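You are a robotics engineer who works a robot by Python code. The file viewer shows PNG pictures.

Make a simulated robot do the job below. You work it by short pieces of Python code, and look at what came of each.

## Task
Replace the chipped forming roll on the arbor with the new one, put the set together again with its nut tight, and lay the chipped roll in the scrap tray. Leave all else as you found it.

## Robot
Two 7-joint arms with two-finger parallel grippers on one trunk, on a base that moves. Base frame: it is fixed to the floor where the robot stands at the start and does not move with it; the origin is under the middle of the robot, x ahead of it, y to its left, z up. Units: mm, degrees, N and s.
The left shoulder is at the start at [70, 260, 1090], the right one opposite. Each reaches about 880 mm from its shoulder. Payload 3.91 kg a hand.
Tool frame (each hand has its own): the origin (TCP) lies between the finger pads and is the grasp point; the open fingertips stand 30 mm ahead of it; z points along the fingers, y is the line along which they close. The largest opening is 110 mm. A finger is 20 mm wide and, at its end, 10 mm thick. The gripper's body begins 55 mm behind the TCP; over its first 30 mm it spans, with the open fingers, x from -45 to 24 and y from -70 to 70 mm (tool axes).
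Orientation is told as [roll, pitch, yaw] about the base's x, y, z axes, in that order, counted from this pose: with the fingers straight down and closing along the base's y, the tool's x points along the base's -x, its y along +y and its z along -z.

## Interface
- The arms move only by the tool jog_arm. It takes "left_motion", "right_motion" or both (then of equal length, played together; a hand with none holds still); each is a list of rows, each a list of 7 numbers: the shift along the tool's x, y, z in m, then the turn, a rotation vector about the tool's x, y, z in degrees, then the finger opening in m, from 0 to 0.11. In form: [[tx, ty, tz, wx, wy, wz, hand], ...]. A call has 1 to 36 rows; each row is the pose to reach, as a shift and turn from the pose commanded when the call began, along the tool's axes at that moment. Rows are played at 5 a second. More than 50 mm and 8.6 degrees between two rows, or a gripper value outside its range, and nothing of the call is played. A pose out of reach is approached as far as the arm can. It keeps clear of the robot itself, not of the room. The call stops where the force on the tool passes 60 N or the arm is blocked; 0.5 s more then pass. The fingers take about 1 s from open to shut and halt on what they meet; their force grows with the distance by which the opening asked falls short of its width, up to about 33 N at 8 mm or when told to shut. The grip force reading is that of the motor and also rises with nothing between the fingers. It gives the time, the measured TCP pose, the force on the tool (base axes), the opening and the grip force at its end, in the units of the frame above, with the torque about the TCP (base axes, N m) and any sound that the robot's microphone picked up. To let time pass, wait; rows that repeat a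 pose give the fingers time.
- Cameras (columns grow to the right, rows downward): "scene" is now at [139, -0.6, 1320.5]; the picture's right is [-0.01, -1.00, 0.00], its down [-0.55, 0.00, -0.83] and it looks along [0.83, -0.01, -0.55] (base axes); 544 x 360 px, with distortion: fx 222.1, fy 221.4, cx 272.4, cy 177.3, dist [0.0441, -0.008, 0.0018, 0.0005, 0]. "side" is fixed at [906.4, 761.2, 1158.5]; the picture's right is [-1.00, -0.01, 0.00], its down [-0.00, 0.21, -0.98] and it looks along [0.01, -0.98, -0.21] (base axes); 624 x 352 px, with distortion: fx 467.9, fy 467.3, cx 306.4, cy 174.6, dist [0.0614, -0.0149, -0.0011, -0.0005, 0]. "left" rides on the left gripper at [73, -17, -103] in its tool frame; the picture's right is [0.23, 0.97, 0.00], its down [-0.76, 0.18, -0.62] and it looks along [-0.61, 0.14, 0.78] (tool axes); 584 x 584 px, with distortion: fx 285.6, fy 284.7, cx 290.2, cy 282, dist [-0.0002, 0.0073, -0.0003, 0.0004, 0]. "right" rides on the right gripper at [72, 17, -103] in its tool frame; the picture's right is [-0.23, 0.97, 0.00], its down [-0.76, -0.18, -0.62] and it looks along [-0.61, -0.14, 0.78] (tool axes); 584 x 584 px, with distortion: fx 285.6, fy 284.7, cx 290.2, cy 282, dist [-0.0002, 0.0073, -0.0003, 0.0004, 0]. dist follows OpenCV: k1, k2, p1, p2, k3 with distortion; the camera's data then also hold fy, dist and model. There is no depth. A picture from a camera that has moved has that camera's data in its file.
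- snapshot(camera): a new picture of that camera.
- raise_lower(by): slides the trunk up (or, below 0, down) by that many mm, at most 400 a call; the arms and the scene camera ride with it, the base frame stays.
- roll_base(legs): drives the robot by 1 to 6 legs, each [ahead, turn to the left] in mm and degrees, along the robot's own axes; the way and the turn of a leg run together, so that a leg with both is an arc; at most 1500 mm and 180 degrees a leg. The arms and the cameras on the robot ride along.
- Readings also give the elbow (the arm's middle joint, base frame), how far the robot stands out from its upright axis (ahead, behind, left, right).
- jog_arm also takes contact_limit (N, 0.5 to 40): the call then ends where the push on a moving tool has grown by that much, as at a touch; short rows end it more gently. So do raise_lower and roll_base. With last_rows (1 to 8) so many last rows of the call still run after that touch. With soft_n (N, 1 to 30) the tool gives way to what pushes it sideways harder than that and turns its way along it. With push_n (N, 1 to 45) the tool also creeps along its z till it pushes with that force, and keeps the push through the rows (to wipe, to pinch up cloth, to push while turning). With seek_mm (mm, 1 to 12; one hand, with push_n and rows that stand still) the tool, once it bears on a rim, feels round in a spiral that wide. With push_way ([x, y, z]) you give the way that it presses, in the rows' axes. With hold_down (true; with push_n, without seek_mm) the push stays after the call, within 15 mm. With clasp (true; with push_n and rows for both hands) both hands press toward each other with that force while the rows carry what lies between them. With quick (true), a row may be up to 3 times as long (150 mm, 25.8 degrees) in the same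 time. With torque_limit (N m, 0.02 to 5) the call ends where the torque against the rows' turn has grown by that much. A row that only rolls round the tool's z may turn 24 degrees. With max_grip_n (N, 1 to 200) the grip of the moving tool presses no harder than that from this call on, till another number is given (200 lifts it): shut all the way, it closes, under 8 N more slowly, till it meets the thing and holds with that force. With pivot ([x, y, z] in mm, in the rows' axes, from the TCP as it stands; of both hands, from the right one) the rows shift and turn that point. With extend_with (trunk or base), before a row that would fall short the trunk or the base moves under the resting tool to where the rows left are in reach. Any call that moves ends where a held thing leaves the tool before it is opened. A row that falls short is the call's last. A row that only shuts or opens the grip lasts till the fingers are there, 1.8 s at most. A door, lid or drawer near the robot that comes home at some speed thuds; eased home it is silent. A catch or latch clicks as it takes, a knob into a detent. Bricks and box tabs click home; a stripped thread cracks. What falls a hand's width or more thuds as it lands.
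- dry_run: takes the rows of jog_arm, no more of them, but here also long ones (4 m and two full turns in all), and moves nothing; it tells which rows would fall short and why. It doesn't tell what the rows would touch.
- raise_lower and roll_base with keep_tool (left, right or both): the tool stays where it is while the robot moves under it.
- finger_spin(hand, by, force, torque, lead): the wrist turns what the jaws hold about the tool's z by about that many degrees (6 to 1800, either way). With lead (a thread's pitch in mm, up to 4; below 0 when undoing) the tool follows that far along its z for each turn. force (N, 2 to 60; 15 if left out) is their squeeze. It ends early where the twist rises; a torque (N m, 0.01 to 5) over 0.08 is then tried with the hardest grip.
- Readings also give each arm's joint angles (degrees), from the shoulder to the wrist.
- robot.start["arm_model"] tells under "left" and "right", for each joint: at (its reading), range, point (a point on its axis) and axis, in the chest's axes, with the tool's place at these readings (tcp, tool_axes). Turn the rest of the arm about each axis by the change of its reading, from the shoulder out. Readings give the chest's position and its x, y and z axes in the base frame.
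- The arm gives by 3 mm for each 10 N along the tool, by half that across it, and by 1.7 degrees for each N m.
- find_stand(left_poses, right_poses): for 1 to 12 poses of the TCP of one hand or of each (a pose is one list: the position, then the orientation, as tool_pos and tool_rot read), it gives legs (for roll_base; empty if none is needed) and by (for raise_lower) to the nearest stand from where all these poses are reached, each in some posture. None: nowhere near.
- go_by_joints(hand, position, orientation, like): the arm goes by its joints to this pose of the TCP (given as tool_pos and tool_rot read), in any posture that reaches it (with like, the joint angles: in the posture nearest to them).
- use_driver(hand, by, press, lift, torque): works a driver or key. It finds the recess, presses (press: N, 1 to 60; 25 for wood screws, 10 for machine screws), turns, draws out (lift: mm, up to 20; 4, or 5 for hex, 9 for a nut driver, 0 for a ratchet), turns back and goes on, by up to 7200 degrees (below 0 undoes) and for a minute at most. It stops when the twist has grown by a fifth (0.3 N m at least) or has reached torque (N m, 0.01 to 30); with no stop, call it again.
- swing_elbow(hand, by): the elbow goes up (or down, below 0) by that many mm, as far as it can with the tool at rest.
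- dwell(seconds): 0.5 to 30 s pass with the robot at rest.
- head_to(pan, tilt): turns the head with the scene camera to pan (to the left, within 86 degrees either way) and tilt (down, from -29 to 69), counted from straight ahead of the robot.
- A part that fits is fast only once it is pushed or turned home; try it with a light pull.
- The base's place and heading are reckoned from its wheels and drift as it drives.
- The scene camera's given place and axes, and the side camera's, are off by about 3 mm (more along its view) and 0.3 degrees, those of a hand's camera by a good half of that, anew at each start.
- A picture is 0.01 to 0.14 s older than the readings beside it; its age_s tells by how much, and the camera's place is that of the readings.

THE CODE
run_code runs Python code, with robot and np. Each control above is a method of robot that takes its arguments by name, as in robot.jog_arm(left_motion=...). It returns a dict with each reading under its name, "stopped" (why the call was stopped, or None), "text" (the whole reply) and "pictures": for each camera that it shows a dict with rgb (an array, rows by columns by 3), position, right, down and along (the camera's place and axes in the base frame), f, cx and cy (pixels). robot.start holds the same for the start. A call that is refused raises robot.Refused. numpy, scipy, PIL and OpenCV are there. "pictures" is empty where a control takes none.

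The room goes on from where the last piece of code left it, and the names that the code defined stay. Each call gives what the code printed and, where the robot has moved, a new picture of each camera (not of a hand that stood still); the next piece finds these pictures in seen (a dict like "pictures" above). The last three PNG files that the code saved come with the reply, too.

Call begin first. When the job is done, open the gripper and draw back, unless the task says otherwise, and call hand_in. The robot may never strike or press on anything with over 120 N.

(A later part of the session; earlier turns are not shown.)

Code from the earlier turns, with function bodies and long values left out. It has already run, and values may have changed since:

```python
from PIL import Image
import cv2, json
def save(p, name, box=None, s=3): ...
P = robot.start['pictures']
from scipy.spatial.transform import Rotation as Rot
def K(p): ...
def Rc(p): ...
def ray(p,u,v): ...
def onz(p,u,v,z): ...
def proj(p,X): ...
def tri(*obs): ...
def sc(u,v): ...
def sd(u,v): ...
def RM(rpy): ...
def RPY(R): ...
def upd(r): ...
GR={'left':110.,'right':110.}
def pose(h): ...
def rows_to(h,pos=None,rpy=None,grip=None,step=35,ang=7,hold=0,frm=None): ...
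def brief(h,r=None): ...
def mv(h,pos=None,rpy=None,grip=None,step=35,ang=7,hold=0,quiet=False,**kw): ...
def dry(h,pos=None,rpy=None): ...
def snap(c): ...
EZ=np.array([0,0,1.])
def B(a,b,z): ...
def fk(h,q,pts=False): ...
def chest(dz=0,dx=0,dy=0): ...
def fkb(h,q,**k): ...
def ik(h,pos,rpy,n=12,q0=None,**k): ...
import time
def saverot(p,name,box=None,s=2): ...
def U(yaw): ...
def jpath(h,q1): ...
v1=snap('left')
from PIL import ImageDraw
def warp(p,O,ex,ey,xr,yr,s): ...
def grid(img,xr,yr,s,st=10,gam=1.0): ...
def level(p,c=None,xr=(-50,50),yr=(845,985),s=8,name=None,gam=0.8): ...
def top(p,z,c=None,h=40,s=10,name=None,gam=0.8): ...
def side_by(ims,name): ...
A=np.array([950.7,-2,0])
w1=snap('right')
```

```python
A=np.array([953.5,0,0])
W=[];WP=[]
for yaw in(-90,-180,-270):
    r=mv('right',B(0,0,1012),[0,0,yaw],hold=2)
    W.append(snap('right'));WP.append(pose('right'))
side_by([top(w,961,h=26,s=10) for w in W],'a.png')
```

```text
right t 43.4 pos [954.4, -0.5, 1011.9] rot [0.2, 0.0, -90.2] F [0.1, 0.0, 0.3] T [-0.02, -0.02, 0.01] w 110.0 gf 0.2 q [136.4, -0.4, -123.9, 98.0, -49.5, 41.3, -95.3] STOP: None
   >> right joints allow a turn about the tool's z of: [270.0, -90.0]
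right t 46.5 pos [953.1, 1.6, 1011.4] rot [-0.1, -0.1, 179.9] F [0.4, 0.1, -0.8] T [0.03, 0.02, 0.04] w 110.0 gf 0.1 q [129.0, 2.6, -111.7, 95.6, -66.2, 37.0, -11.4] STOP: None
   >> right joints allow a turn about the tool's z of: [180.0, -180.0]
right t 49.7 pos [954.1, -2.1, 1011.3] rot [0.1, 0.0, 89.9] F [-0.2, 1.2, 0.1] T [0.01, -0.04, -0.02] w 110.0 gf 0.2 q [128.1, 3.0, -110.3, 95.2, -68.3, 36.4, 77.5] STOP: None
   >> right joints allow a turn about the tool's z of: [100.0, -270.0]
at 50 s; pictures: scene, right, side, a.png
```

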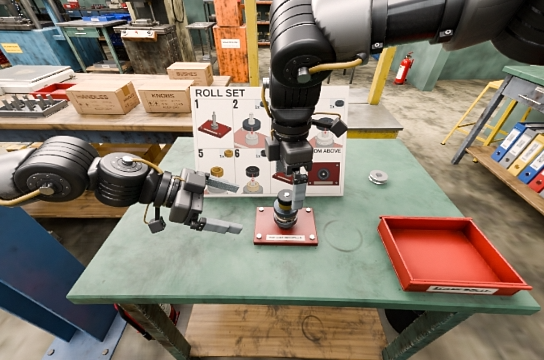

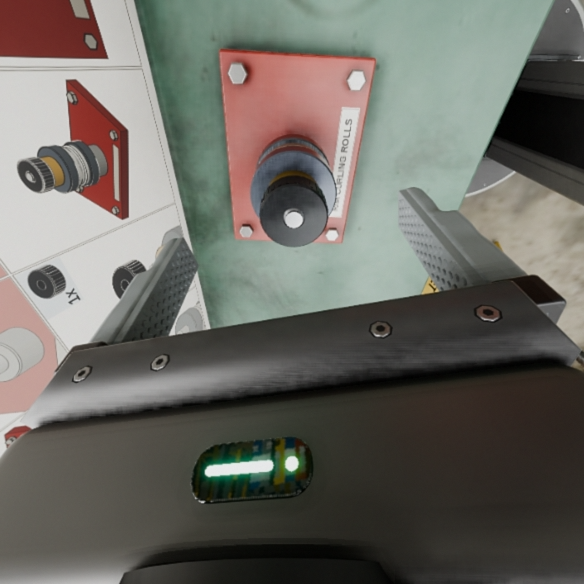

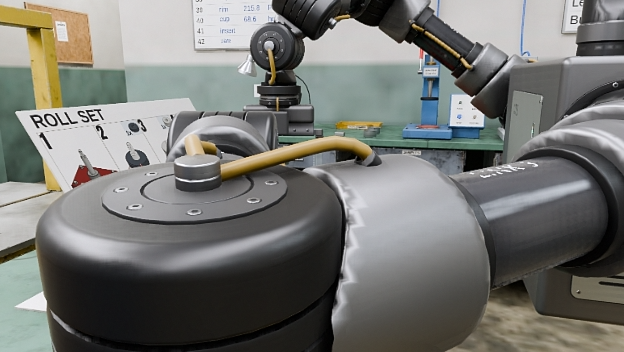

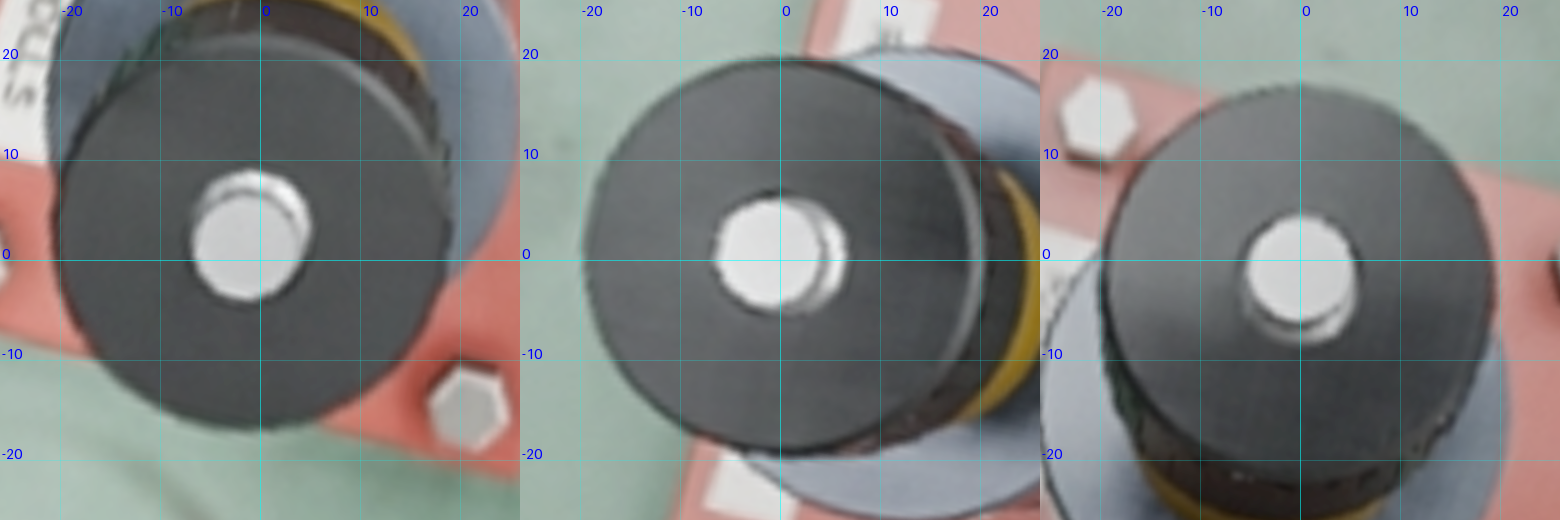

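```python
A=np.array([952.5,0.3,0])
r=mv('right',B(0,0,1005),[0,0,-180],hold=2)
def stud(p,z=962.5,c=None,h=12):
    c=np.array(A if c is None else c,float).copy();c[2]=z
    im=warp(p,c,np.array([1.,0,0]),np.array([0,1.,0]),(-h,h),(-h,h),10).mean(2)
    m=im>(np.percentile(im,95)+np.percentile(im,30))/2; ys,xs=np.nonzero(m)
    return np.array([xs.mean()/10-h,h-ys.mean()/10])
def rel(h,rows,**kw):
    r=upd(robot.jog_arm(**{h+'_motion':rows},**kw)); return r
def pix(p):
    g=p['rgb'].mean(2)[200:250,270:320]; m=g>(g.max()+np.percentile(g,30))/2; ys,xs=np.nonzero(m); return np.array([xs.mean()+270,ys.mean()+200])
for d in([0,0,-.03],[0,0,-.03],[.02,0,0],[-.02,0,0],[0,.02,0],[0,-.02,0]):
    rel('right',[list(d)+[0,0,0,.11]]); r=rel('right',[list(-np.array(d))+[0,0,0,.11]]*3)
    p=snap('right'); print(d,r['right_tool_pos'],r['right_tool_rot'],'pix',pix(p),'stud',stud(p), r['right_joint angles'])
```

```text
right t 52.8 pos [952.4, 1.7, 1006.7] rot [0.2, 0.3, -179.5] F [-0.7, -0.2, 0.4] T [-0.02, 0.0, -0.01] w 110.0 gf 0.0 q [134.9, 0.0, -122.0, 98.4, -51.9, 39.8, -6.3] STOP: None
   >> right joints allow a turn about the tool's z of: [180.0, -180.0]
[0, 0, -0.03] [952.8, 0.8, 1006.2] [0.2, 0.1, -179.7] pix [294.03 228.25] stud [1.91 0.69] [134.6, 0.3, -121.5, 98.3, -52.7, 39.8, -6.5]
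[0, 0, -0.03] [951.4, 2.0, 1004.9] [0.3, 0.2, -179.6] pix [294.16 228.78] stud [1.5  1.71] [134.7, 0.0, -121.9, 98.2, -52.1, 39.9, -6.2]
[0.02, 0, 0] [952.0, 0.2, 1005.1] [0.2, 0.2, -179.6] pix [294.04 227.88] stud [1.32 0.56] [134.5, 0.2, -121.5, 98.5, -52.6, 39.6, -6.3]
[-0.02, 0, 0] [950.9, 1.8, 1007.1] [0.2, 0.0, -179.7] pix [294.2  228.92] stud [1.19 0.6 ] [134.2, 0.3, -121.1, 98.3, -53.1, 39.5, -6.5]
[0, 0.02, 0] [951.7, 1.3, 1004.8] [0.3, 0.0, -179.6] pix [294.12 228.58] stud [2.15 0.27] [134.7, 0.1, -121.7, 98.4, -52.3, 39.8, -6.2]
[0, -0.02, 0] [952.7, 1.5, 1006.4] [0.2, 0.0, -179.7] pix [294.26 228.92] stud [ 0.72 -0.09] [134.5, 0.2, -121.3, 98.3, -52.8, 39.7, -6.4]
at 63 s; pictures: scene, right, side
```

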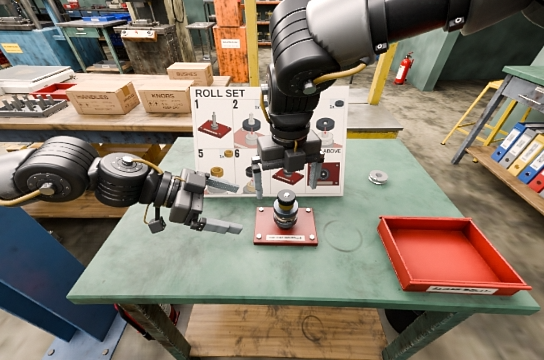

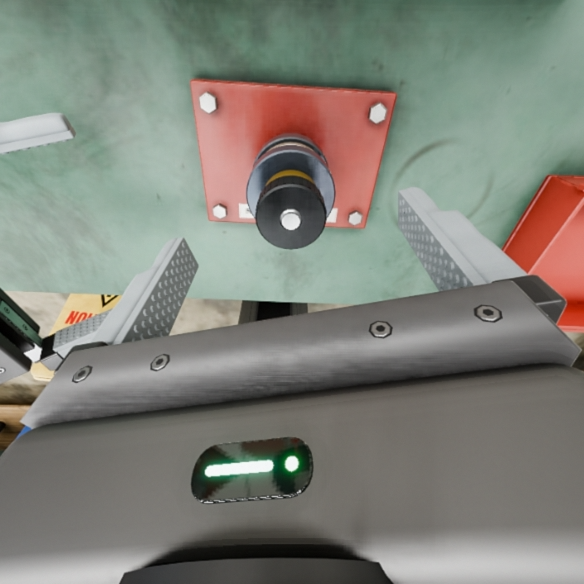

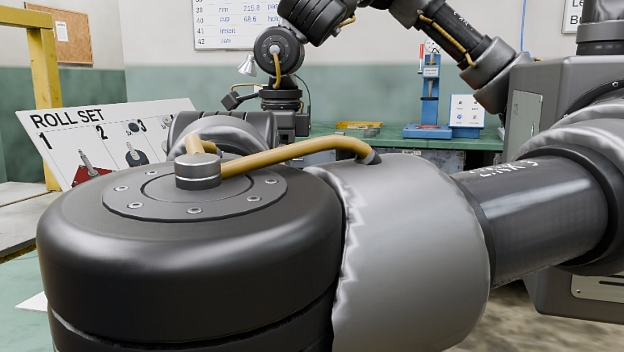

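```python
def camtool(p,ps):
    t,R=ps; return R.T@(p['position']-t), Rc(p)@R
cts=[camtool(w,ps) for w,ps in zip(W,WP)]+[camtool(P['right'],(np.array(robot.start['right_tool_pos']),RM(robot.start['right_tool_rot'])))]
CT=np.mean([c[0] for c in cts],0); CR=Rot.from_matrix([c[1] for c in cts]).mean().as_matrix()
print([c[0] for c in cts]); print(np.round(CR,4).tolist())
CMD=[np.array([952.0,1.3,1005.9]),RM([0.23,0.11,-179.6])]
RES=[]
def go(pos=None,rpy=None,grip=None,step=30,ang=7,hold=1,quiet=False,**kw):
    p1=CMD[0].copy() if pos is None else np.array(pos,float)
    R1=CMD[1] if rpy is None else (RM(rpy) if np.ndim(rpy)==1 else rpy)
    rows=rows_to('right',p1,R1,grip,step,ang,hold,frm=tuple(CMD))
    assert len(rows)<=36,len(rows)
    r=upd(robot.jog_arm(right_motion=rows,**kw))
    if grip is not None: GR['right']=grip
    CMD[0],CMD[1]=p1,R1
    p,R=pose('right'); e=np.r_[p-p1,Rot.from_matrix(R@R1.T).as_rotvec(degrees=True)]
    if r['stopped'] or 'out of reach' in r['text'] or kw.get('push_n') or kw.get('soft_n'):
        print('!! commanded pose uncertain; err',e)
    else: RES.append(e)
    if not quiet: brief('right',r); print('   err',e)
    return r
def vcam(p,ps=None):
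    t,R=CMD if ps is None else ps
    q=dict(p); q['position']=t+R@CT; M=CR@R.T; q['right'],q['down'],q['along']=M; return q
def rsnap(): return vcam(snap('right'))
W2=[]
for yaw in(-180,-90,-180,-270,-180):
    go(B(0,0,1005),[0,0,yaw],hold=2,quiet=True); W2.append(rsnap())
print(np.array(RES))
side_by([top(w,963,h=10,s=30) for w in W2],'a.png')
```

```text
[array([  73.46,   17.2 , -103.04]), array([  73.55,   17.99, -103.86]), array([  72.83,   15.55, -102.87]), array([  72.42,   17.08, -104.7 ])]
[[-0.2263, 0.9741, -0.0002], [-0.7618, -0.1772, -0.6232], [-0.607, -0.1409, 0.7821]]
[[-0.6  0.8 -0.4 -0.2  0.  -0.2]
 [-0.3  0.6 -0.5 -0.   0.1 -0. ]
 [-0.7  0.3 -0.6  0.3 -0.1  0.1]
 [-0.5  0.4 -0.5  0.2 -0.  -0.4]
 [-0.7  0.4  0.  -0.   0.2  0.2]]
at 76 s; pictures: scene, side
```

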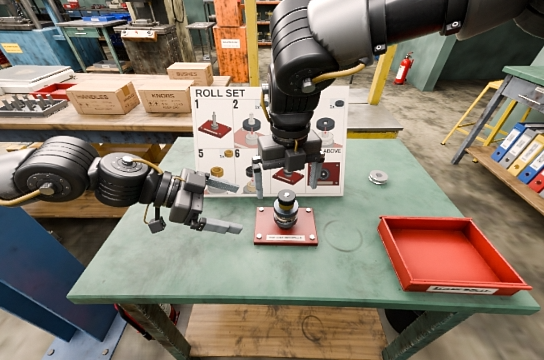

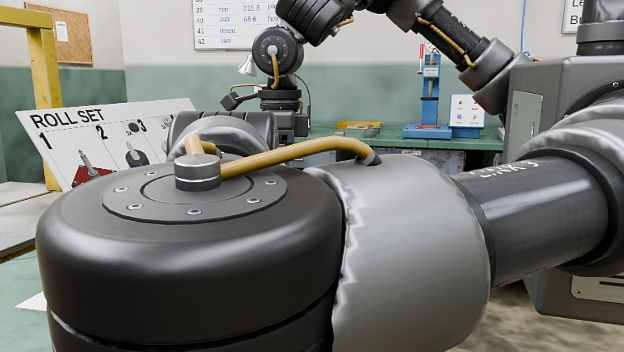

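```python
CT=np.array([72.3,17.0,-103.2])
W2=[vcam(w,(B(0,0,1005),RM([0,0,y]))) for w,y in zip(W2,(-180,-90,-180,-270,-180))]
side_by([top(w,963,h=10,s=15) for w in W2],'b.png')
```

```text
at 76 s; pictures: b.png
```

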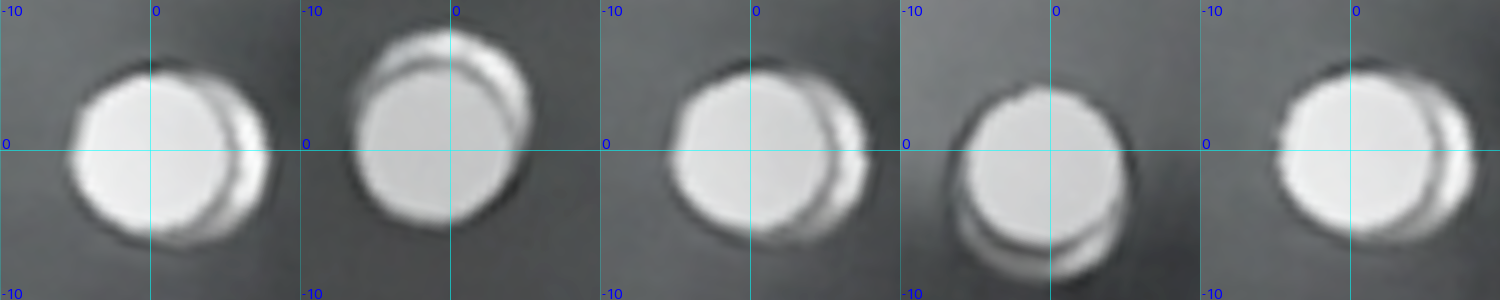

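```python
A=np.array([951.85,-0.1,0]); CT=np.array([71.55,17.3,-103.2])
go(B(0,0,1000),[0,0,180],grip=62,hold=4,quiet=True)
go(B(0,0,978),step=8,contact_limit=8)
v=snap('left'); level(v,name='a.png',yr=(870,1010))
```

```text
right t 78.7 pos [953.2, -0.5, 977.4] rot [0.0, -0.2, -179.9] F [0.9, 0.7, -1.0] T [-0.03, 0.01, 0.0] w 62.5 gf 0.2 q [130.0, 0.9, -119.7, 99.1, -55.1, 35.4, -6.5] STOP: None
   >> right joints allow a turn about the tool's z of: [180.0, -180.0]
   err [ 1.35 -0.4  -0.6  -0.    0.2   0.1 ]
level: cam z 948.2 dist 257.8 right [-1.    0.01  0.  ]
at 79 s; pictures: scene, right, side, a.png
```

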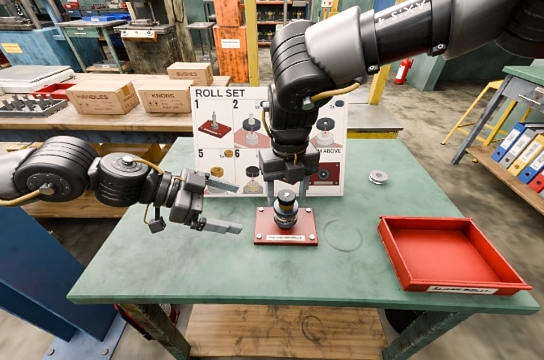

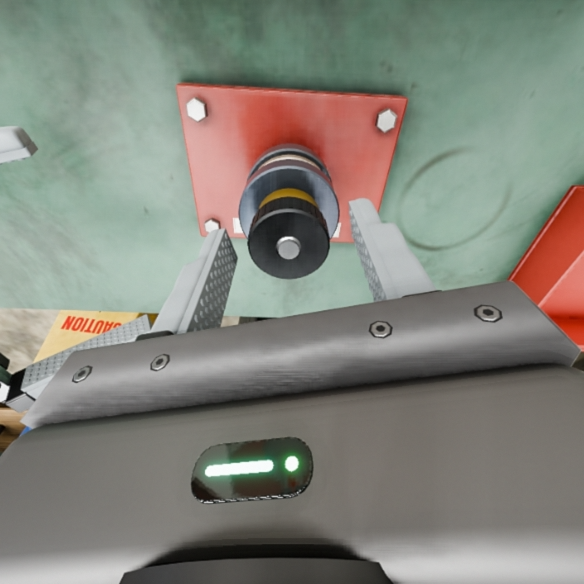

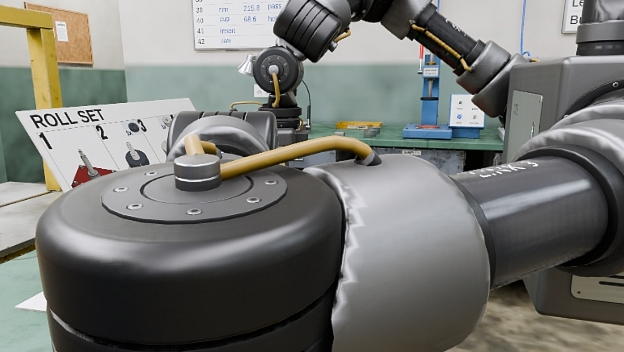

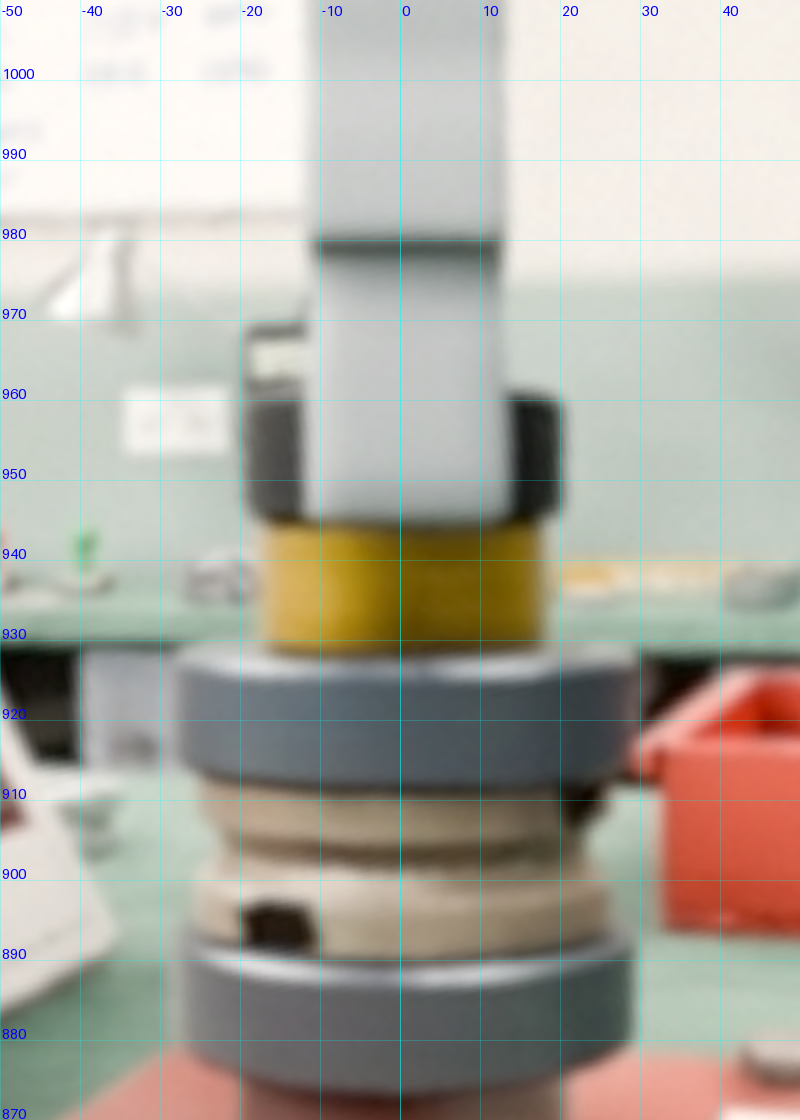

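```python
go(B(0,0,980),quiet=True)
go(grip=0,hold=3)
for a in(3,6,10,15,22):
    r=go(rpy=[0,0,180+a],hold=2,quiet=True); print(a,r['right_tool_rot'],r['right_ft_force'],r['right_ft_torque'],r['right_gripper_width'],r['stopped'])
```

```text
right t 80.6 pos [952.2, -0.2, 980.6] rot [0.0, -0.2, -179.9] F [1.5, 0.2, -0.1] T [-0.29, -0.25, 0.0] w 38.5 gf 33.2 q [130.3, 0.9, -119.5, 99.0, -55.3, 35.7, -6.5] STOP: None
   >> right joints allow a turn about the tool's z of: [180.0, -180.0]
   err [ 0.35 -0.1   0.6  -0.    0.2   0.1 ]
3 [0.2, -0.2, -177.5] [2.4, 1.9, 0.5] [-0.45, -0.11, -0.15] 38.5 None
6 [0.0, -0.1, -174.5] [3.7, 1.5, -0.3] [-0.22, 0.07, -0.1] 38.5 None
10 [0.0, 0.0, -170.5] [3.7, 0.8, 0.3] [0.22, 0.06, -0.11] 38.5 None
15 [0.1, 0.1, -165.2] [4.5, 1.1, -0.2] [0.29, 0.2, -0.02] 38.5 None
22 [0.0, 0.0, -158.3] [4.6, 1.1, 0.5] [0.48, 0.15, -0.06] 38.5 None
at 84 s; pictures: scene, right, side
```

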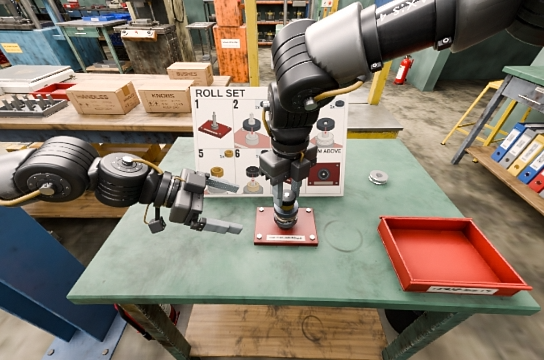

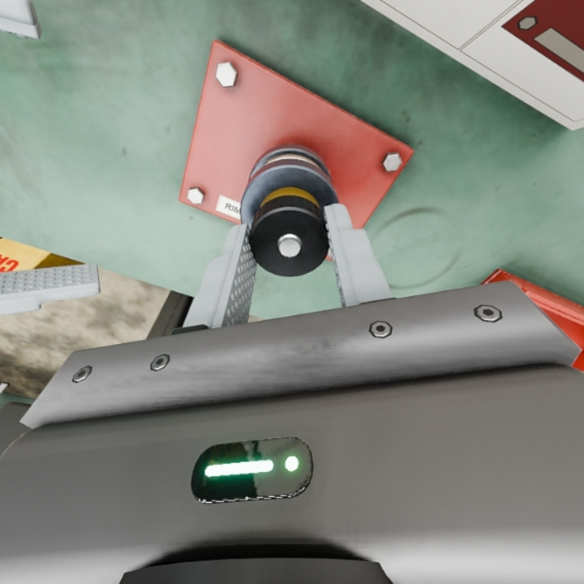

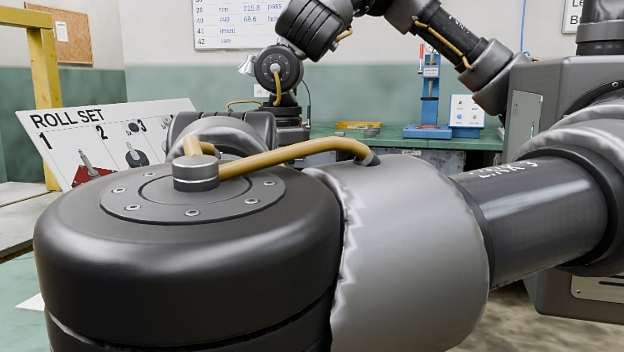

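```python
r=upd(robot.finger_spin(hand='right',by=-720,force=20,torque=0.8,lead=-1.5)); brief('right',r)
v=snap('left'); level(v,name='a.png',yr=(900,1010))
```

```text
right t 142.8 pos [952.7, -0.2, 982.6] rot [-0.5, -0.2, -158.6] F [-0.7, 0.4, 0.4] T [0.0, 0.03, 0.01] w 58.5 gf 0.1 q [118.8, 4.4, -101.2, 95.2, -78.1, 28.2, -35.3] STOP: None
   >> fingers rolled: -720.0
   >> strokes: 6
level: cam z 948.2 dist 257.8 right [-1.    0.01  0.  ]
at 143 s; pictures: scene, right, side, a.png
```

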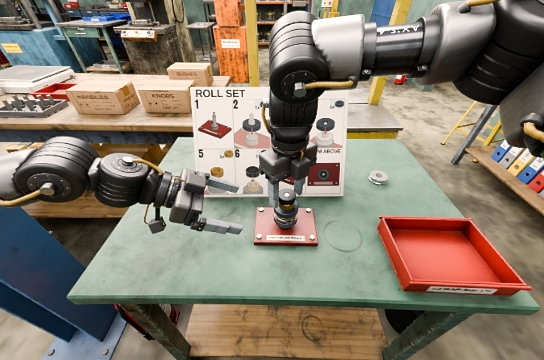

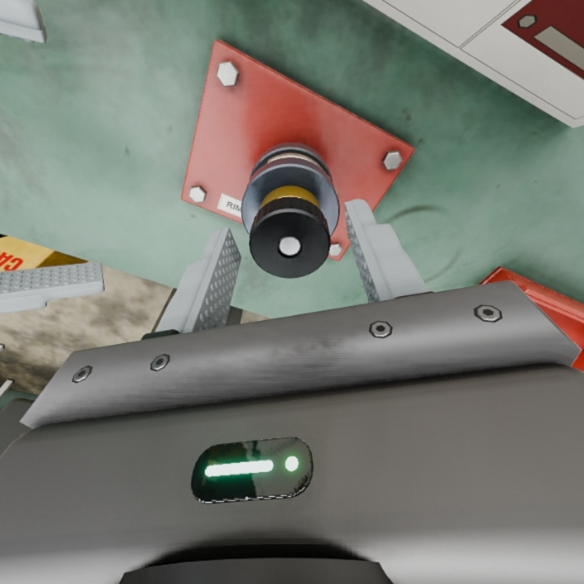

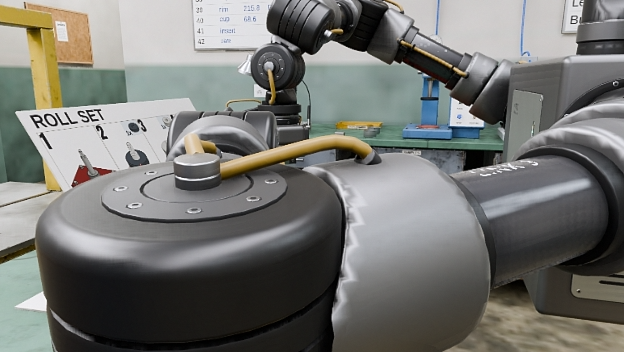

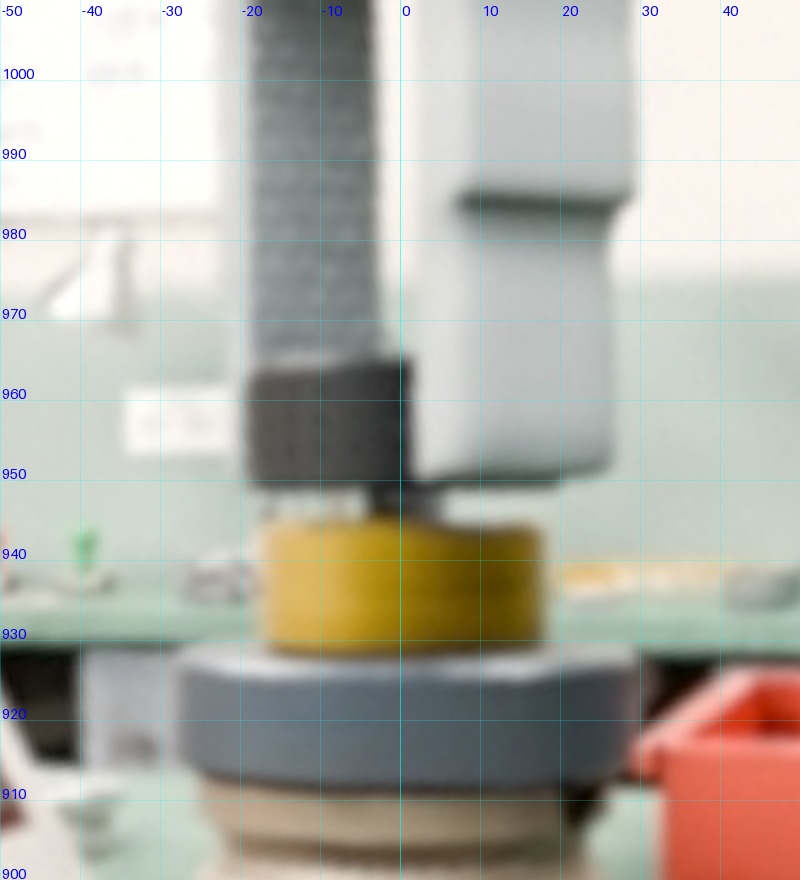

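```python
t=time.time()
r=upd(robot.finger_spin(hand='right',by=-1440,force=20,torque=0.8,lead=-2.0)); brief('right',r)
v=snap('left'); level(v,name='a.png',yr=(900,1010)); print(time.time()-t)
```

```text
right t 205.2 pos [951.4, -0.1, 992.1] rot [0.0, 0.2, -28.3] F [-0.1, 0.3, -0.9] T [-0.01, 0.02, -0.01] w 38.5 gf 20.2 q [126.9, 2.8, -111.8, 97.1, -65.5, 34.4, -161.9] STOP: it has come off its thread and is still held
   >> fingers rolled: -850.0
   >> strokes: 6
   >> stopped: it has come off its thread and is still held
level: cam z 948.2 dist 257.8 right [-1.    0.01  0.  ]
79.34821343421936
at 205 s; pictures: scene, right, side, a.png
```

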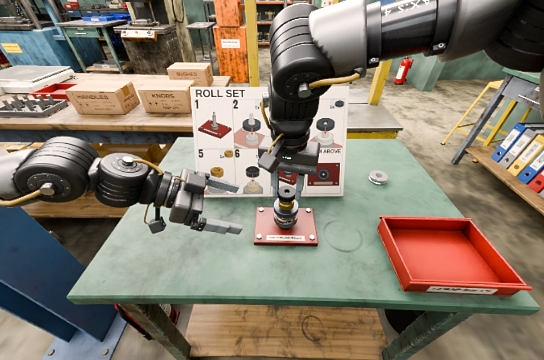

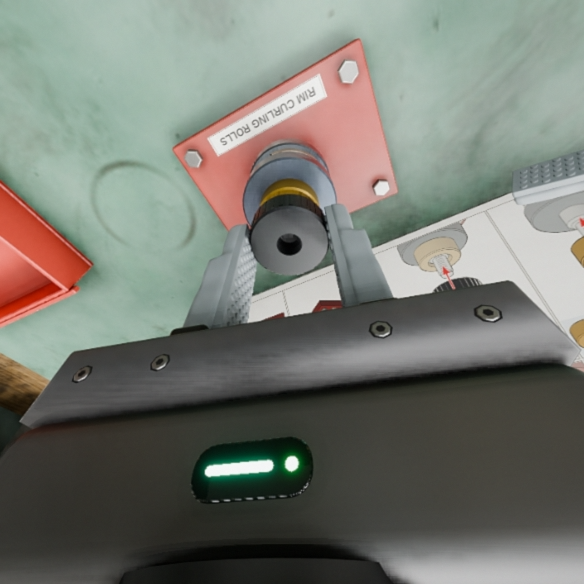

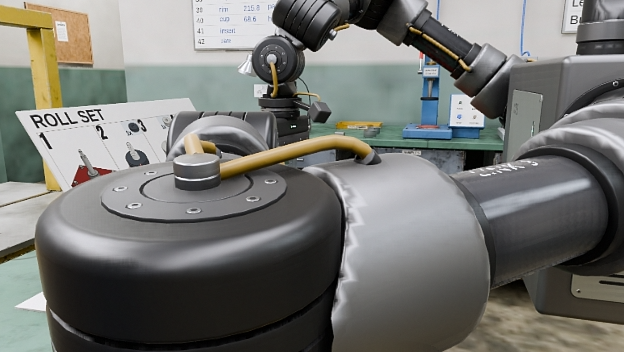

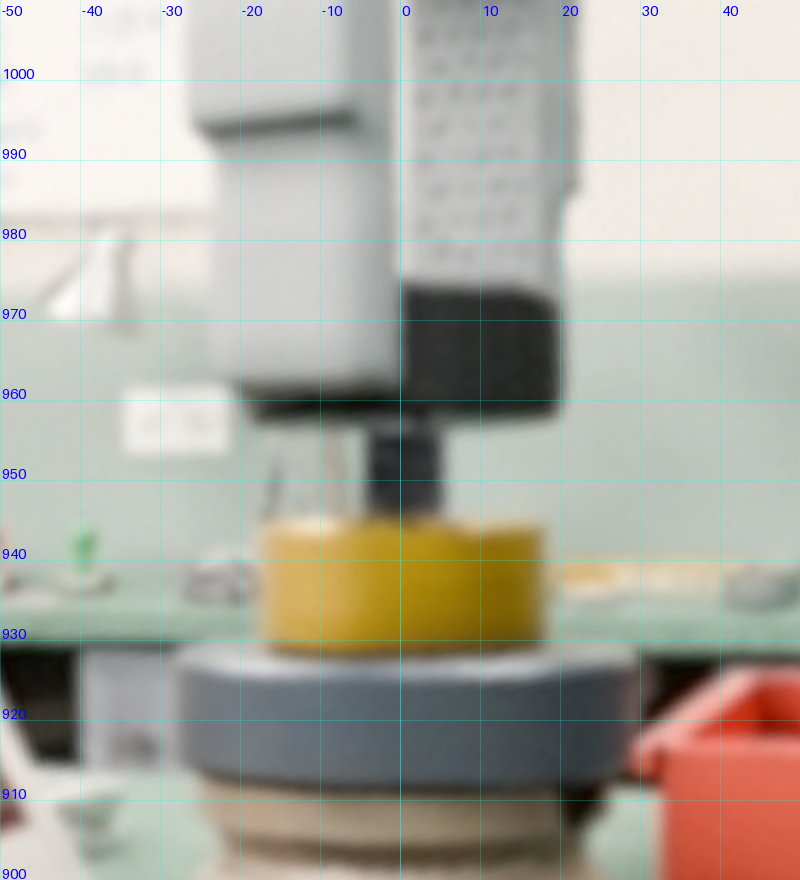

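```python
CMD=[np.array([951.7,-0.1,992.1]),RM([0,0,-28.3])]; RES.clear(); GR['right']=0
go(CMD[0]+[0,0,14],step=4,contact_limit=8)
go(CMD[0]+[0,0,16],quiet=True)
go(rpy=[0,0,-105],quiet=True)
go(rpy=[0,0,180],quiet=True)
n1=rsnap(); v=snap('left'); level(v,name='a.png',yr=(900,1010))
go(B(20,-150,1000),[0,0,165])
print(np.array(RES), np.mean(RES,0))
```

```text
right t 206.9 pos [951.5, 0.1, 1007.7] rot [-0.1, 0.2, -28.3] F [0.7, 0.6, 0.6] T [0.02, 0.02, 0.04] w 0.3 gf 23.9 q [128.4, 2.8, -111.5, 96.2, -66.3, 36.3, -162.9] STOP: None
   >> right joints allow a turn about the tool's z of: [340.0, -10.0]
   err [-0.2   0.2   1.6   0.01  0.22  0.  ]
!! commanded pose uncertain; err [  0.6   -0.6  -15.2    0.05   0.31   0.  ]
level: cam z 948.3 dist 257.7 right [-1.    0.01  0.  ]
right t 214.7 pos [933.3, -148.6, 985.7] rot [-0.1, -0.4, 165.3] F [0.6, -0.8, -0.5] T [0.02, 0.01, 0.03] w 0.3 gf 23.9 q [127.4, 21.9, -117.4, 105.4, -69.0, 30.3, -9.4] STOP: None
   >> right joints allow a turn about the tool's z of: [180.0, -170.0]
   err [  0.95   1.57 -14.3    0.2    0.36   0.3 ]
[[ -0.2    0.2    1.6    0.01   0.22   0.  ]
 [  1.    -0.9  -13.9    0.1    0.39  -0.1 ]
 [  0.7   -0.4  -15.2    0.2    0.4   -0.4 ]
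 [  0.95   1.57 -14.3    0.2    0.36   0.3 ]] [  0.61   0.12 -10.45   0.13   0.34  -0.05]
at 215 s; pictures: scene, right, side, a.png
```

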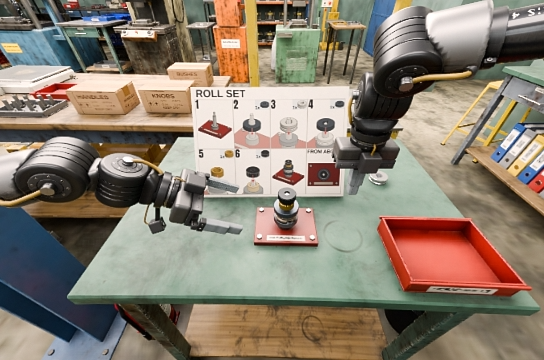

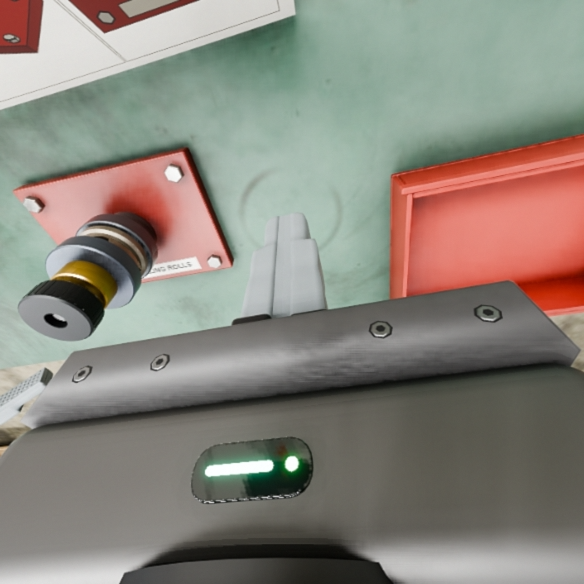

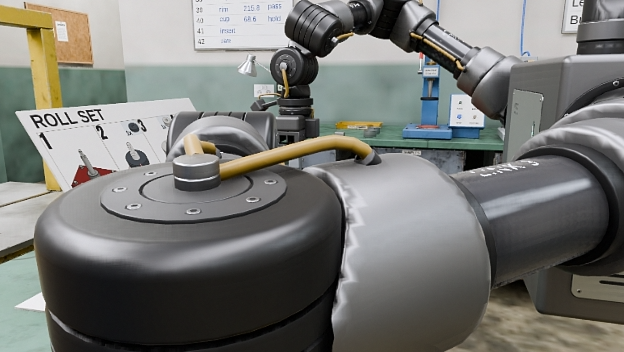

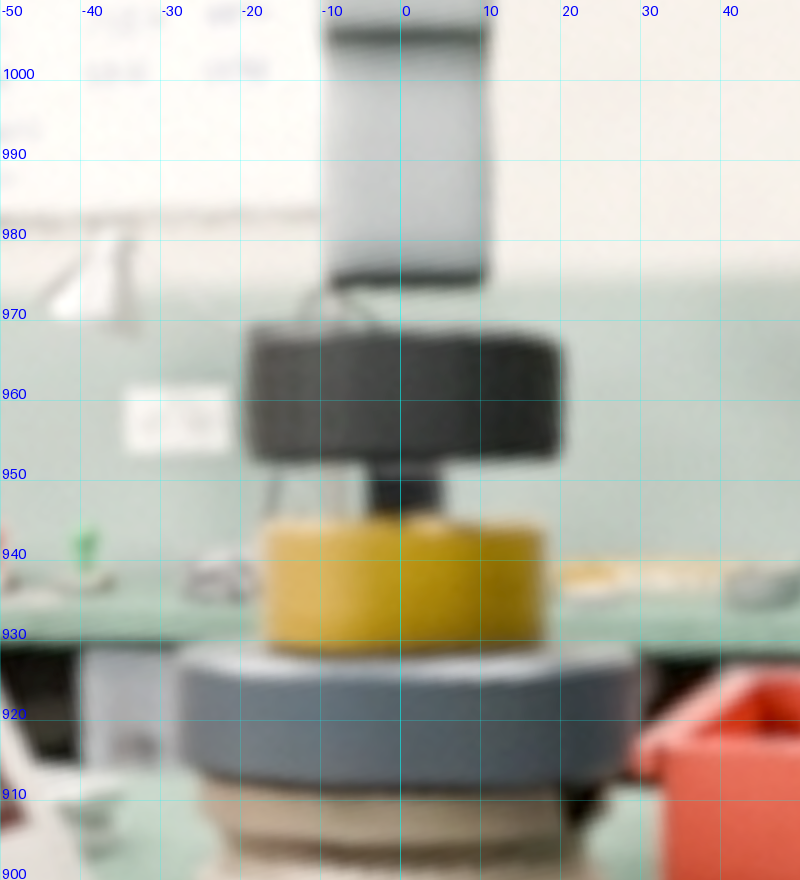

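```python
def fixcmd(e):
    CMD[0]=CMD[0]+e[:3]; CMD[1]=Rot.from_rotvec(e[3:],degrees=True).as_matrix()@CMD[1]; RES.clear()
fixcmd(np.array([0.8,0.0,-14.6,0.13,0.36,0]))
class Halt(Exception): pass
def go(pos=None,rpy=None,grip=None,step=30,ang=7,hold=1,quiet=False,ok=False,**kw):
    p1=CMD[0].copy() if pos is None else np.array(pos,float)
    R1=CMD[1] if rpy is None else (RM(rpy) if np.ndim(rpy)==1 else rpy)
    rows=rows_to('right',p1,R1,grip,step,ang,hold,frm=tuple(CMD))
    assert len(rows)<=36,len(rows)
    p0,Rs=CMD
    r=upd(robot.jog_arm(right_motion=rows,**kw))
    if grip is not None: GR['right']=grip
    CMD[0],CMD[1]=p1,R1
    p,R=pose('right'); e=np.r_[p-p1,Rot.from_matrix(R@R1.T).as_rotvec(degrees=True)]
    bad=r['stopped'] or 'out of reach' in r['text']
    if bad or kw.get('push_n'):
        d=p1-p0; L=np.linalg.norm(d)
        if kw.get('push_n') or L<1e-6: CMD[0]=np.array([p1[0],p1[1],p[2]])
        else: CMD[0]=p0+d*((p-p0)@d)/L**2
        if np.linalg.norm(e[3:])>1.5: CMD[1]=R
        RES.clear()
    else: RES.append(e)
    if not quiet or bad: brief('right',r); print('   err',e)
    if bad and not ok: raise Halt(r['stopped'])
    return r
go(B(20,-150,1030),grip=62,quiet=True)
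go(B(0,0,1030),[0,0,180],quiet=True)
go(B(0,0,1012),hold=2)
n1=rsnap(); v=snap('left'); side_by([level(v,yr=(900,1000)),top(n1,971,h=40,s=10)],'a.png'); print(np.array(RES))
```

```text
right t 218.3 pos [951.7, 0.9, 1012.1] rot [0.2, -0.1, -180.1] F [0.1, 0.4, -0.3] T [0.01, 0.03, -0.02] w 62.4 gf 0.1 q [128.6, 2.6, -111.1, 95.9, -67.0, 36.6, -11.5] STOP: None
   >> right joints allow a turn about the tool's z of: [180.0, -180.0]
   err [-0.15  1.    0.1  -0.2   0.1  -0.1 ]
level: cam z 948.9 dist 260.6 right [-1.    0.01  0.  ]
[[-0.25  1.17 -0.2   0.1   0.1  -0.3 ]
 [-0.05  1.1  -0.5  -0.2   0.2  -0.1 ]
 [-0.15  1.    0.1  -0.2   0.1  -0.1 ]]
at 218 s; pictures: scene, right, side, a.png
```

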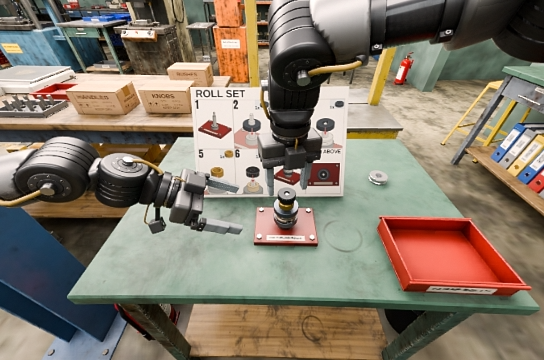

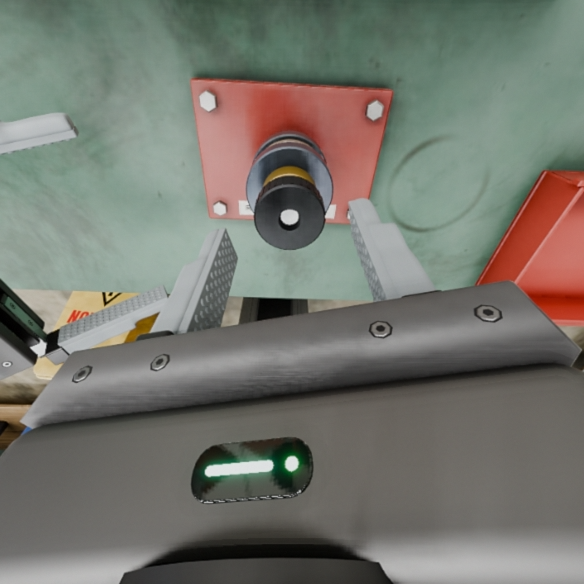

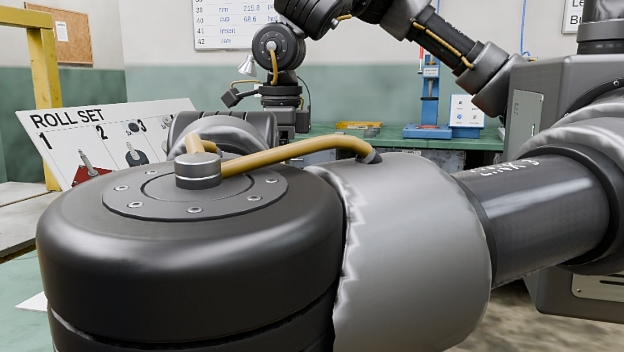

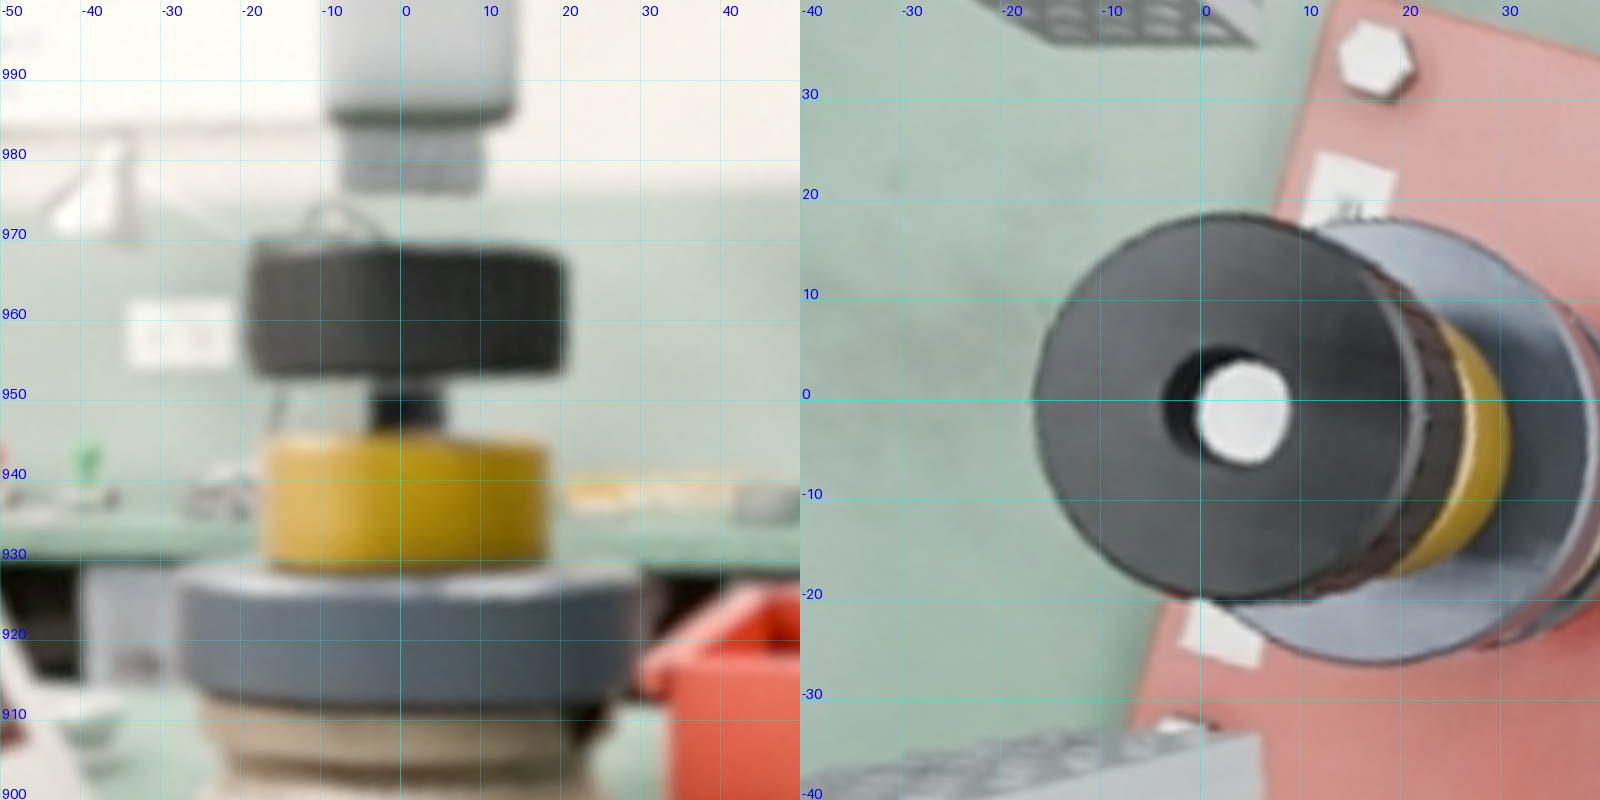

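```python
def blob(p,X,h=11):
    im=warp(p,np.array(X,float),np.array([1.,0,0]),np.array([0,1.,0]),(-h,h),(-h,h),8).astype(float)
    g=im[...,1:].mean(2); th=(np.percentile(g,93)+np.percentile(g,35))/2; m=(g>th+ (np.percentile(g,93)-th)*0.3).astype('u1')
    n,l,st,c=cv2.connectedComponentsWithStats(m)
    if n<2: return None
    k=1+np.argmin([np.linalg.norm(c[i]-h*8)+(1e3 if not 3500<st[i,4]<9000 else 0) for i in range(1,n)])
    if not 3500<st[k,4]<9000: return None
    return np.array([c[k][0]/8-h,h-c[k][1]/8]), st[k,4]
BOL=[B(43*a,64*b,866) for a,b in((1,1),(1,-1),(-1,1),(-1,-1))]
for it in range(2):
  NB=[]
  for X in BOL:
    obs=[]
    for w in W2:
        b=blob(w,X)
        if b: obs.append((w,*proj(w,X+np.r_[b[0],0])[0]))
    Y,e=tri(*obs); NB.append(Y); print(len(obs),Y,e)
  BOL=NB
print(np.mean(BOL,0),A)
top(W2[0],866,h=100,s=5,name='a.png')
for w in W2+[n1]: print([ (np.round(b[0],1).tolist() if b else None) for b in [blob(w,X) for X in BOL]])
```

```text
5 [1010.61   49.31  863.34] [0.7, 0.3, 0.3, 0.3, 0.5]
5 [976.33 -72.21 863.63] [0.6, 0.4, 0.4, 0.7, 0.3]
5 [928.06  72.74 862.51] [0.7, 0.6, 0.2, 0.5, 0.8]
5 [893.69 -48.88 862.5 ] [0.5, 0.2, 0.5, 0.8, 0.7]
5 [1010.61   49.31  863.35] [0.7, 0.3, 0.3, 0.3, 0.5]
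5 [976.33 -72.21 863.64] [0.6, 0.5, 0.4, 0.7, 0.3]
5 [928.06  72.74 862.51] [0.7, 0.6, 0.2, 0.5, 0.7]
5 [893.7  -48.89 862.58] [0.5, 0.2, 0.4, 0.8, 0.7]
[952.17   0.24 863.02] [951.85  -0.1    0.  ]
[[-0.4, 0.6], [-0.1, 0.6], [-0.6, 0.6], [-0.2, 0.4]]
[[-0.3, -0.1], [-0.5, 0.0], [-0.5, -0.3], [-0.2, -0.2]]
[[-0.0, -0.3], [-0.1, -0.4], [0.0, -0.2], [-0.4, -0.3]]
[[0.2, -0.2], [0.6, -0.4], [0.3, -0.5], [0.5, -0.7]]
[[0.5, -0.0], [0.1, 0.3], [0.7, 0.3], [0.3, 0.7]]
[[0.4, 0.1], [0.3, -0.0], [0.2, 0.3], None]
at 218 s; pictures: a.png
```

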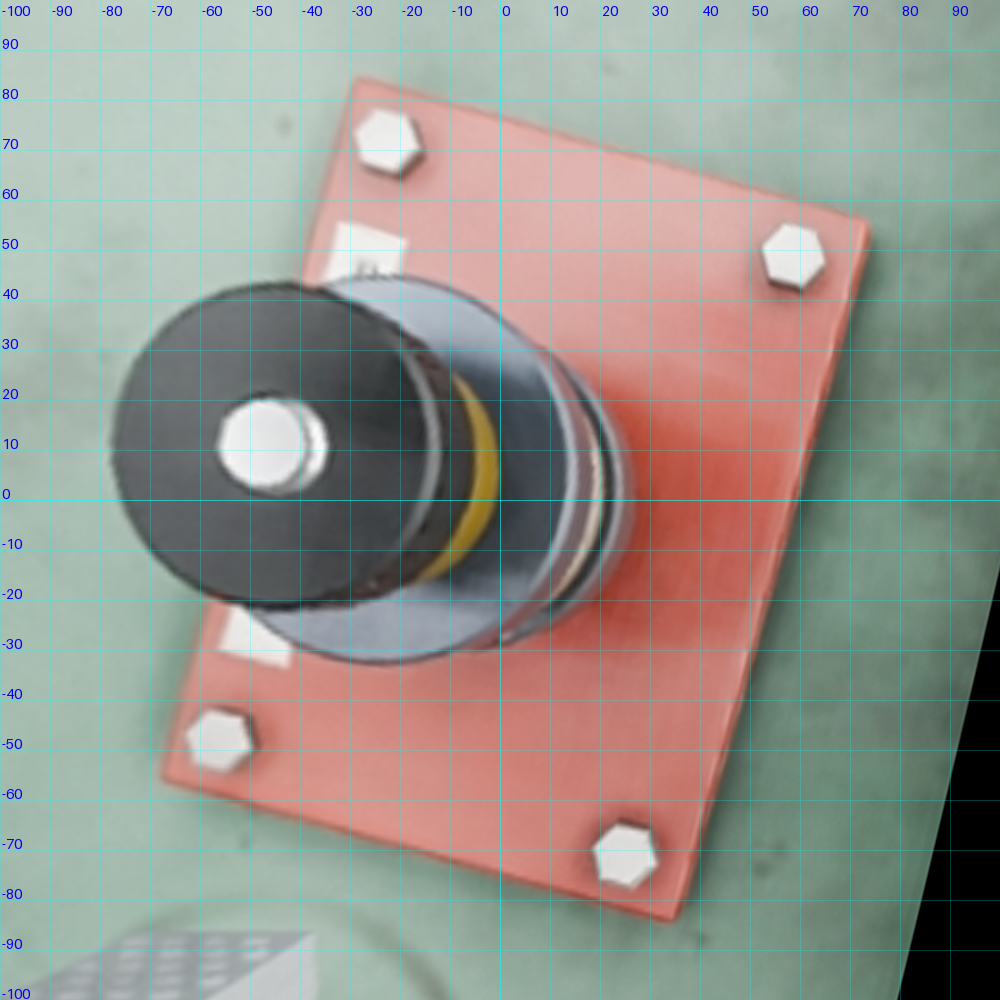

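```python
fixcmd(np.array([-0.4,0.4,0,0,0,0]))
go(B(0,0,987.5),[0,0,150],step=8,contact_limit=8,quiet=True)
go(grip=0,hold=3,max_grip_n=200)
go(B(0,0,988.3),[0,0,240],hold=2)
for z in(990,992,995,998):
    r=go(B(0,0,z),hold=2,quiet=True); print(z,r['right_tool_pos'],r['right_ft_force'],r['right_ft_torque'],r['right_gripper_width'])
    if r['right_ft_force'][2]<-5: break
v=snap('left'); level(v,name='a.png',yr=(900,1010))
```

```text
right t 221.1 pos [951.3, -0.2, 985.8] rot [0.1, 0.2, 150.0] F [3.1, 1.5, 0.6] T [0.0, -0.03, 0.04] w 38.3 gf 33.1 q [123.5, 3.6, -107.4, 97.0, -70.8, 31.1, 18.6] STOP: None
   >> right joints allow a turn about the tool's z of: [150.0, -210.0]
   err [-0.55 -0.1  -1.7  -0.19 -0.12 -0.  ]
right t 224.2 pos [951.7, 1.0, 987.4] rot [0.0, 0.2, -120.2] F [-0.2, 1.5, 0.6] T [-0.03, 0.0, -0.05] w 38.6 gf 33.0 q [130.4, 1.5, -118.3, 98.9, -56.8, 35.8, -66.8] STOP: None
   >> right joints allow a turn about the tool's z of: [240.0, -120.0]
   err [-0.15  1.1  -0.9   0.17 -0.1  -0.2 ]
990 [951.5, -1.4, 989.8] [0.5, 0.4, -0.6] [-0.01, 0.0, -0.04] 38.5
992 [952.4, -1.4, 991.1] [-0.4, 1.0, -1.4] [-0.01, -0.01, 0.02] 38.5
995 [952.5, -0.8, 994.9] [-0.4, 0.9, -1.5] [0.02, -0.01, -0.03] 38.5
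998 [952.3, -0.2, 998.0] [0.0, 0.5, -1.9] [0.0, -0.02, -0.02] 38.5
level: cam z 948.7 dist 260.4 right [-1.    0.01  0.  ]
at 227 s; pictures: scene, right, side, a.png
```

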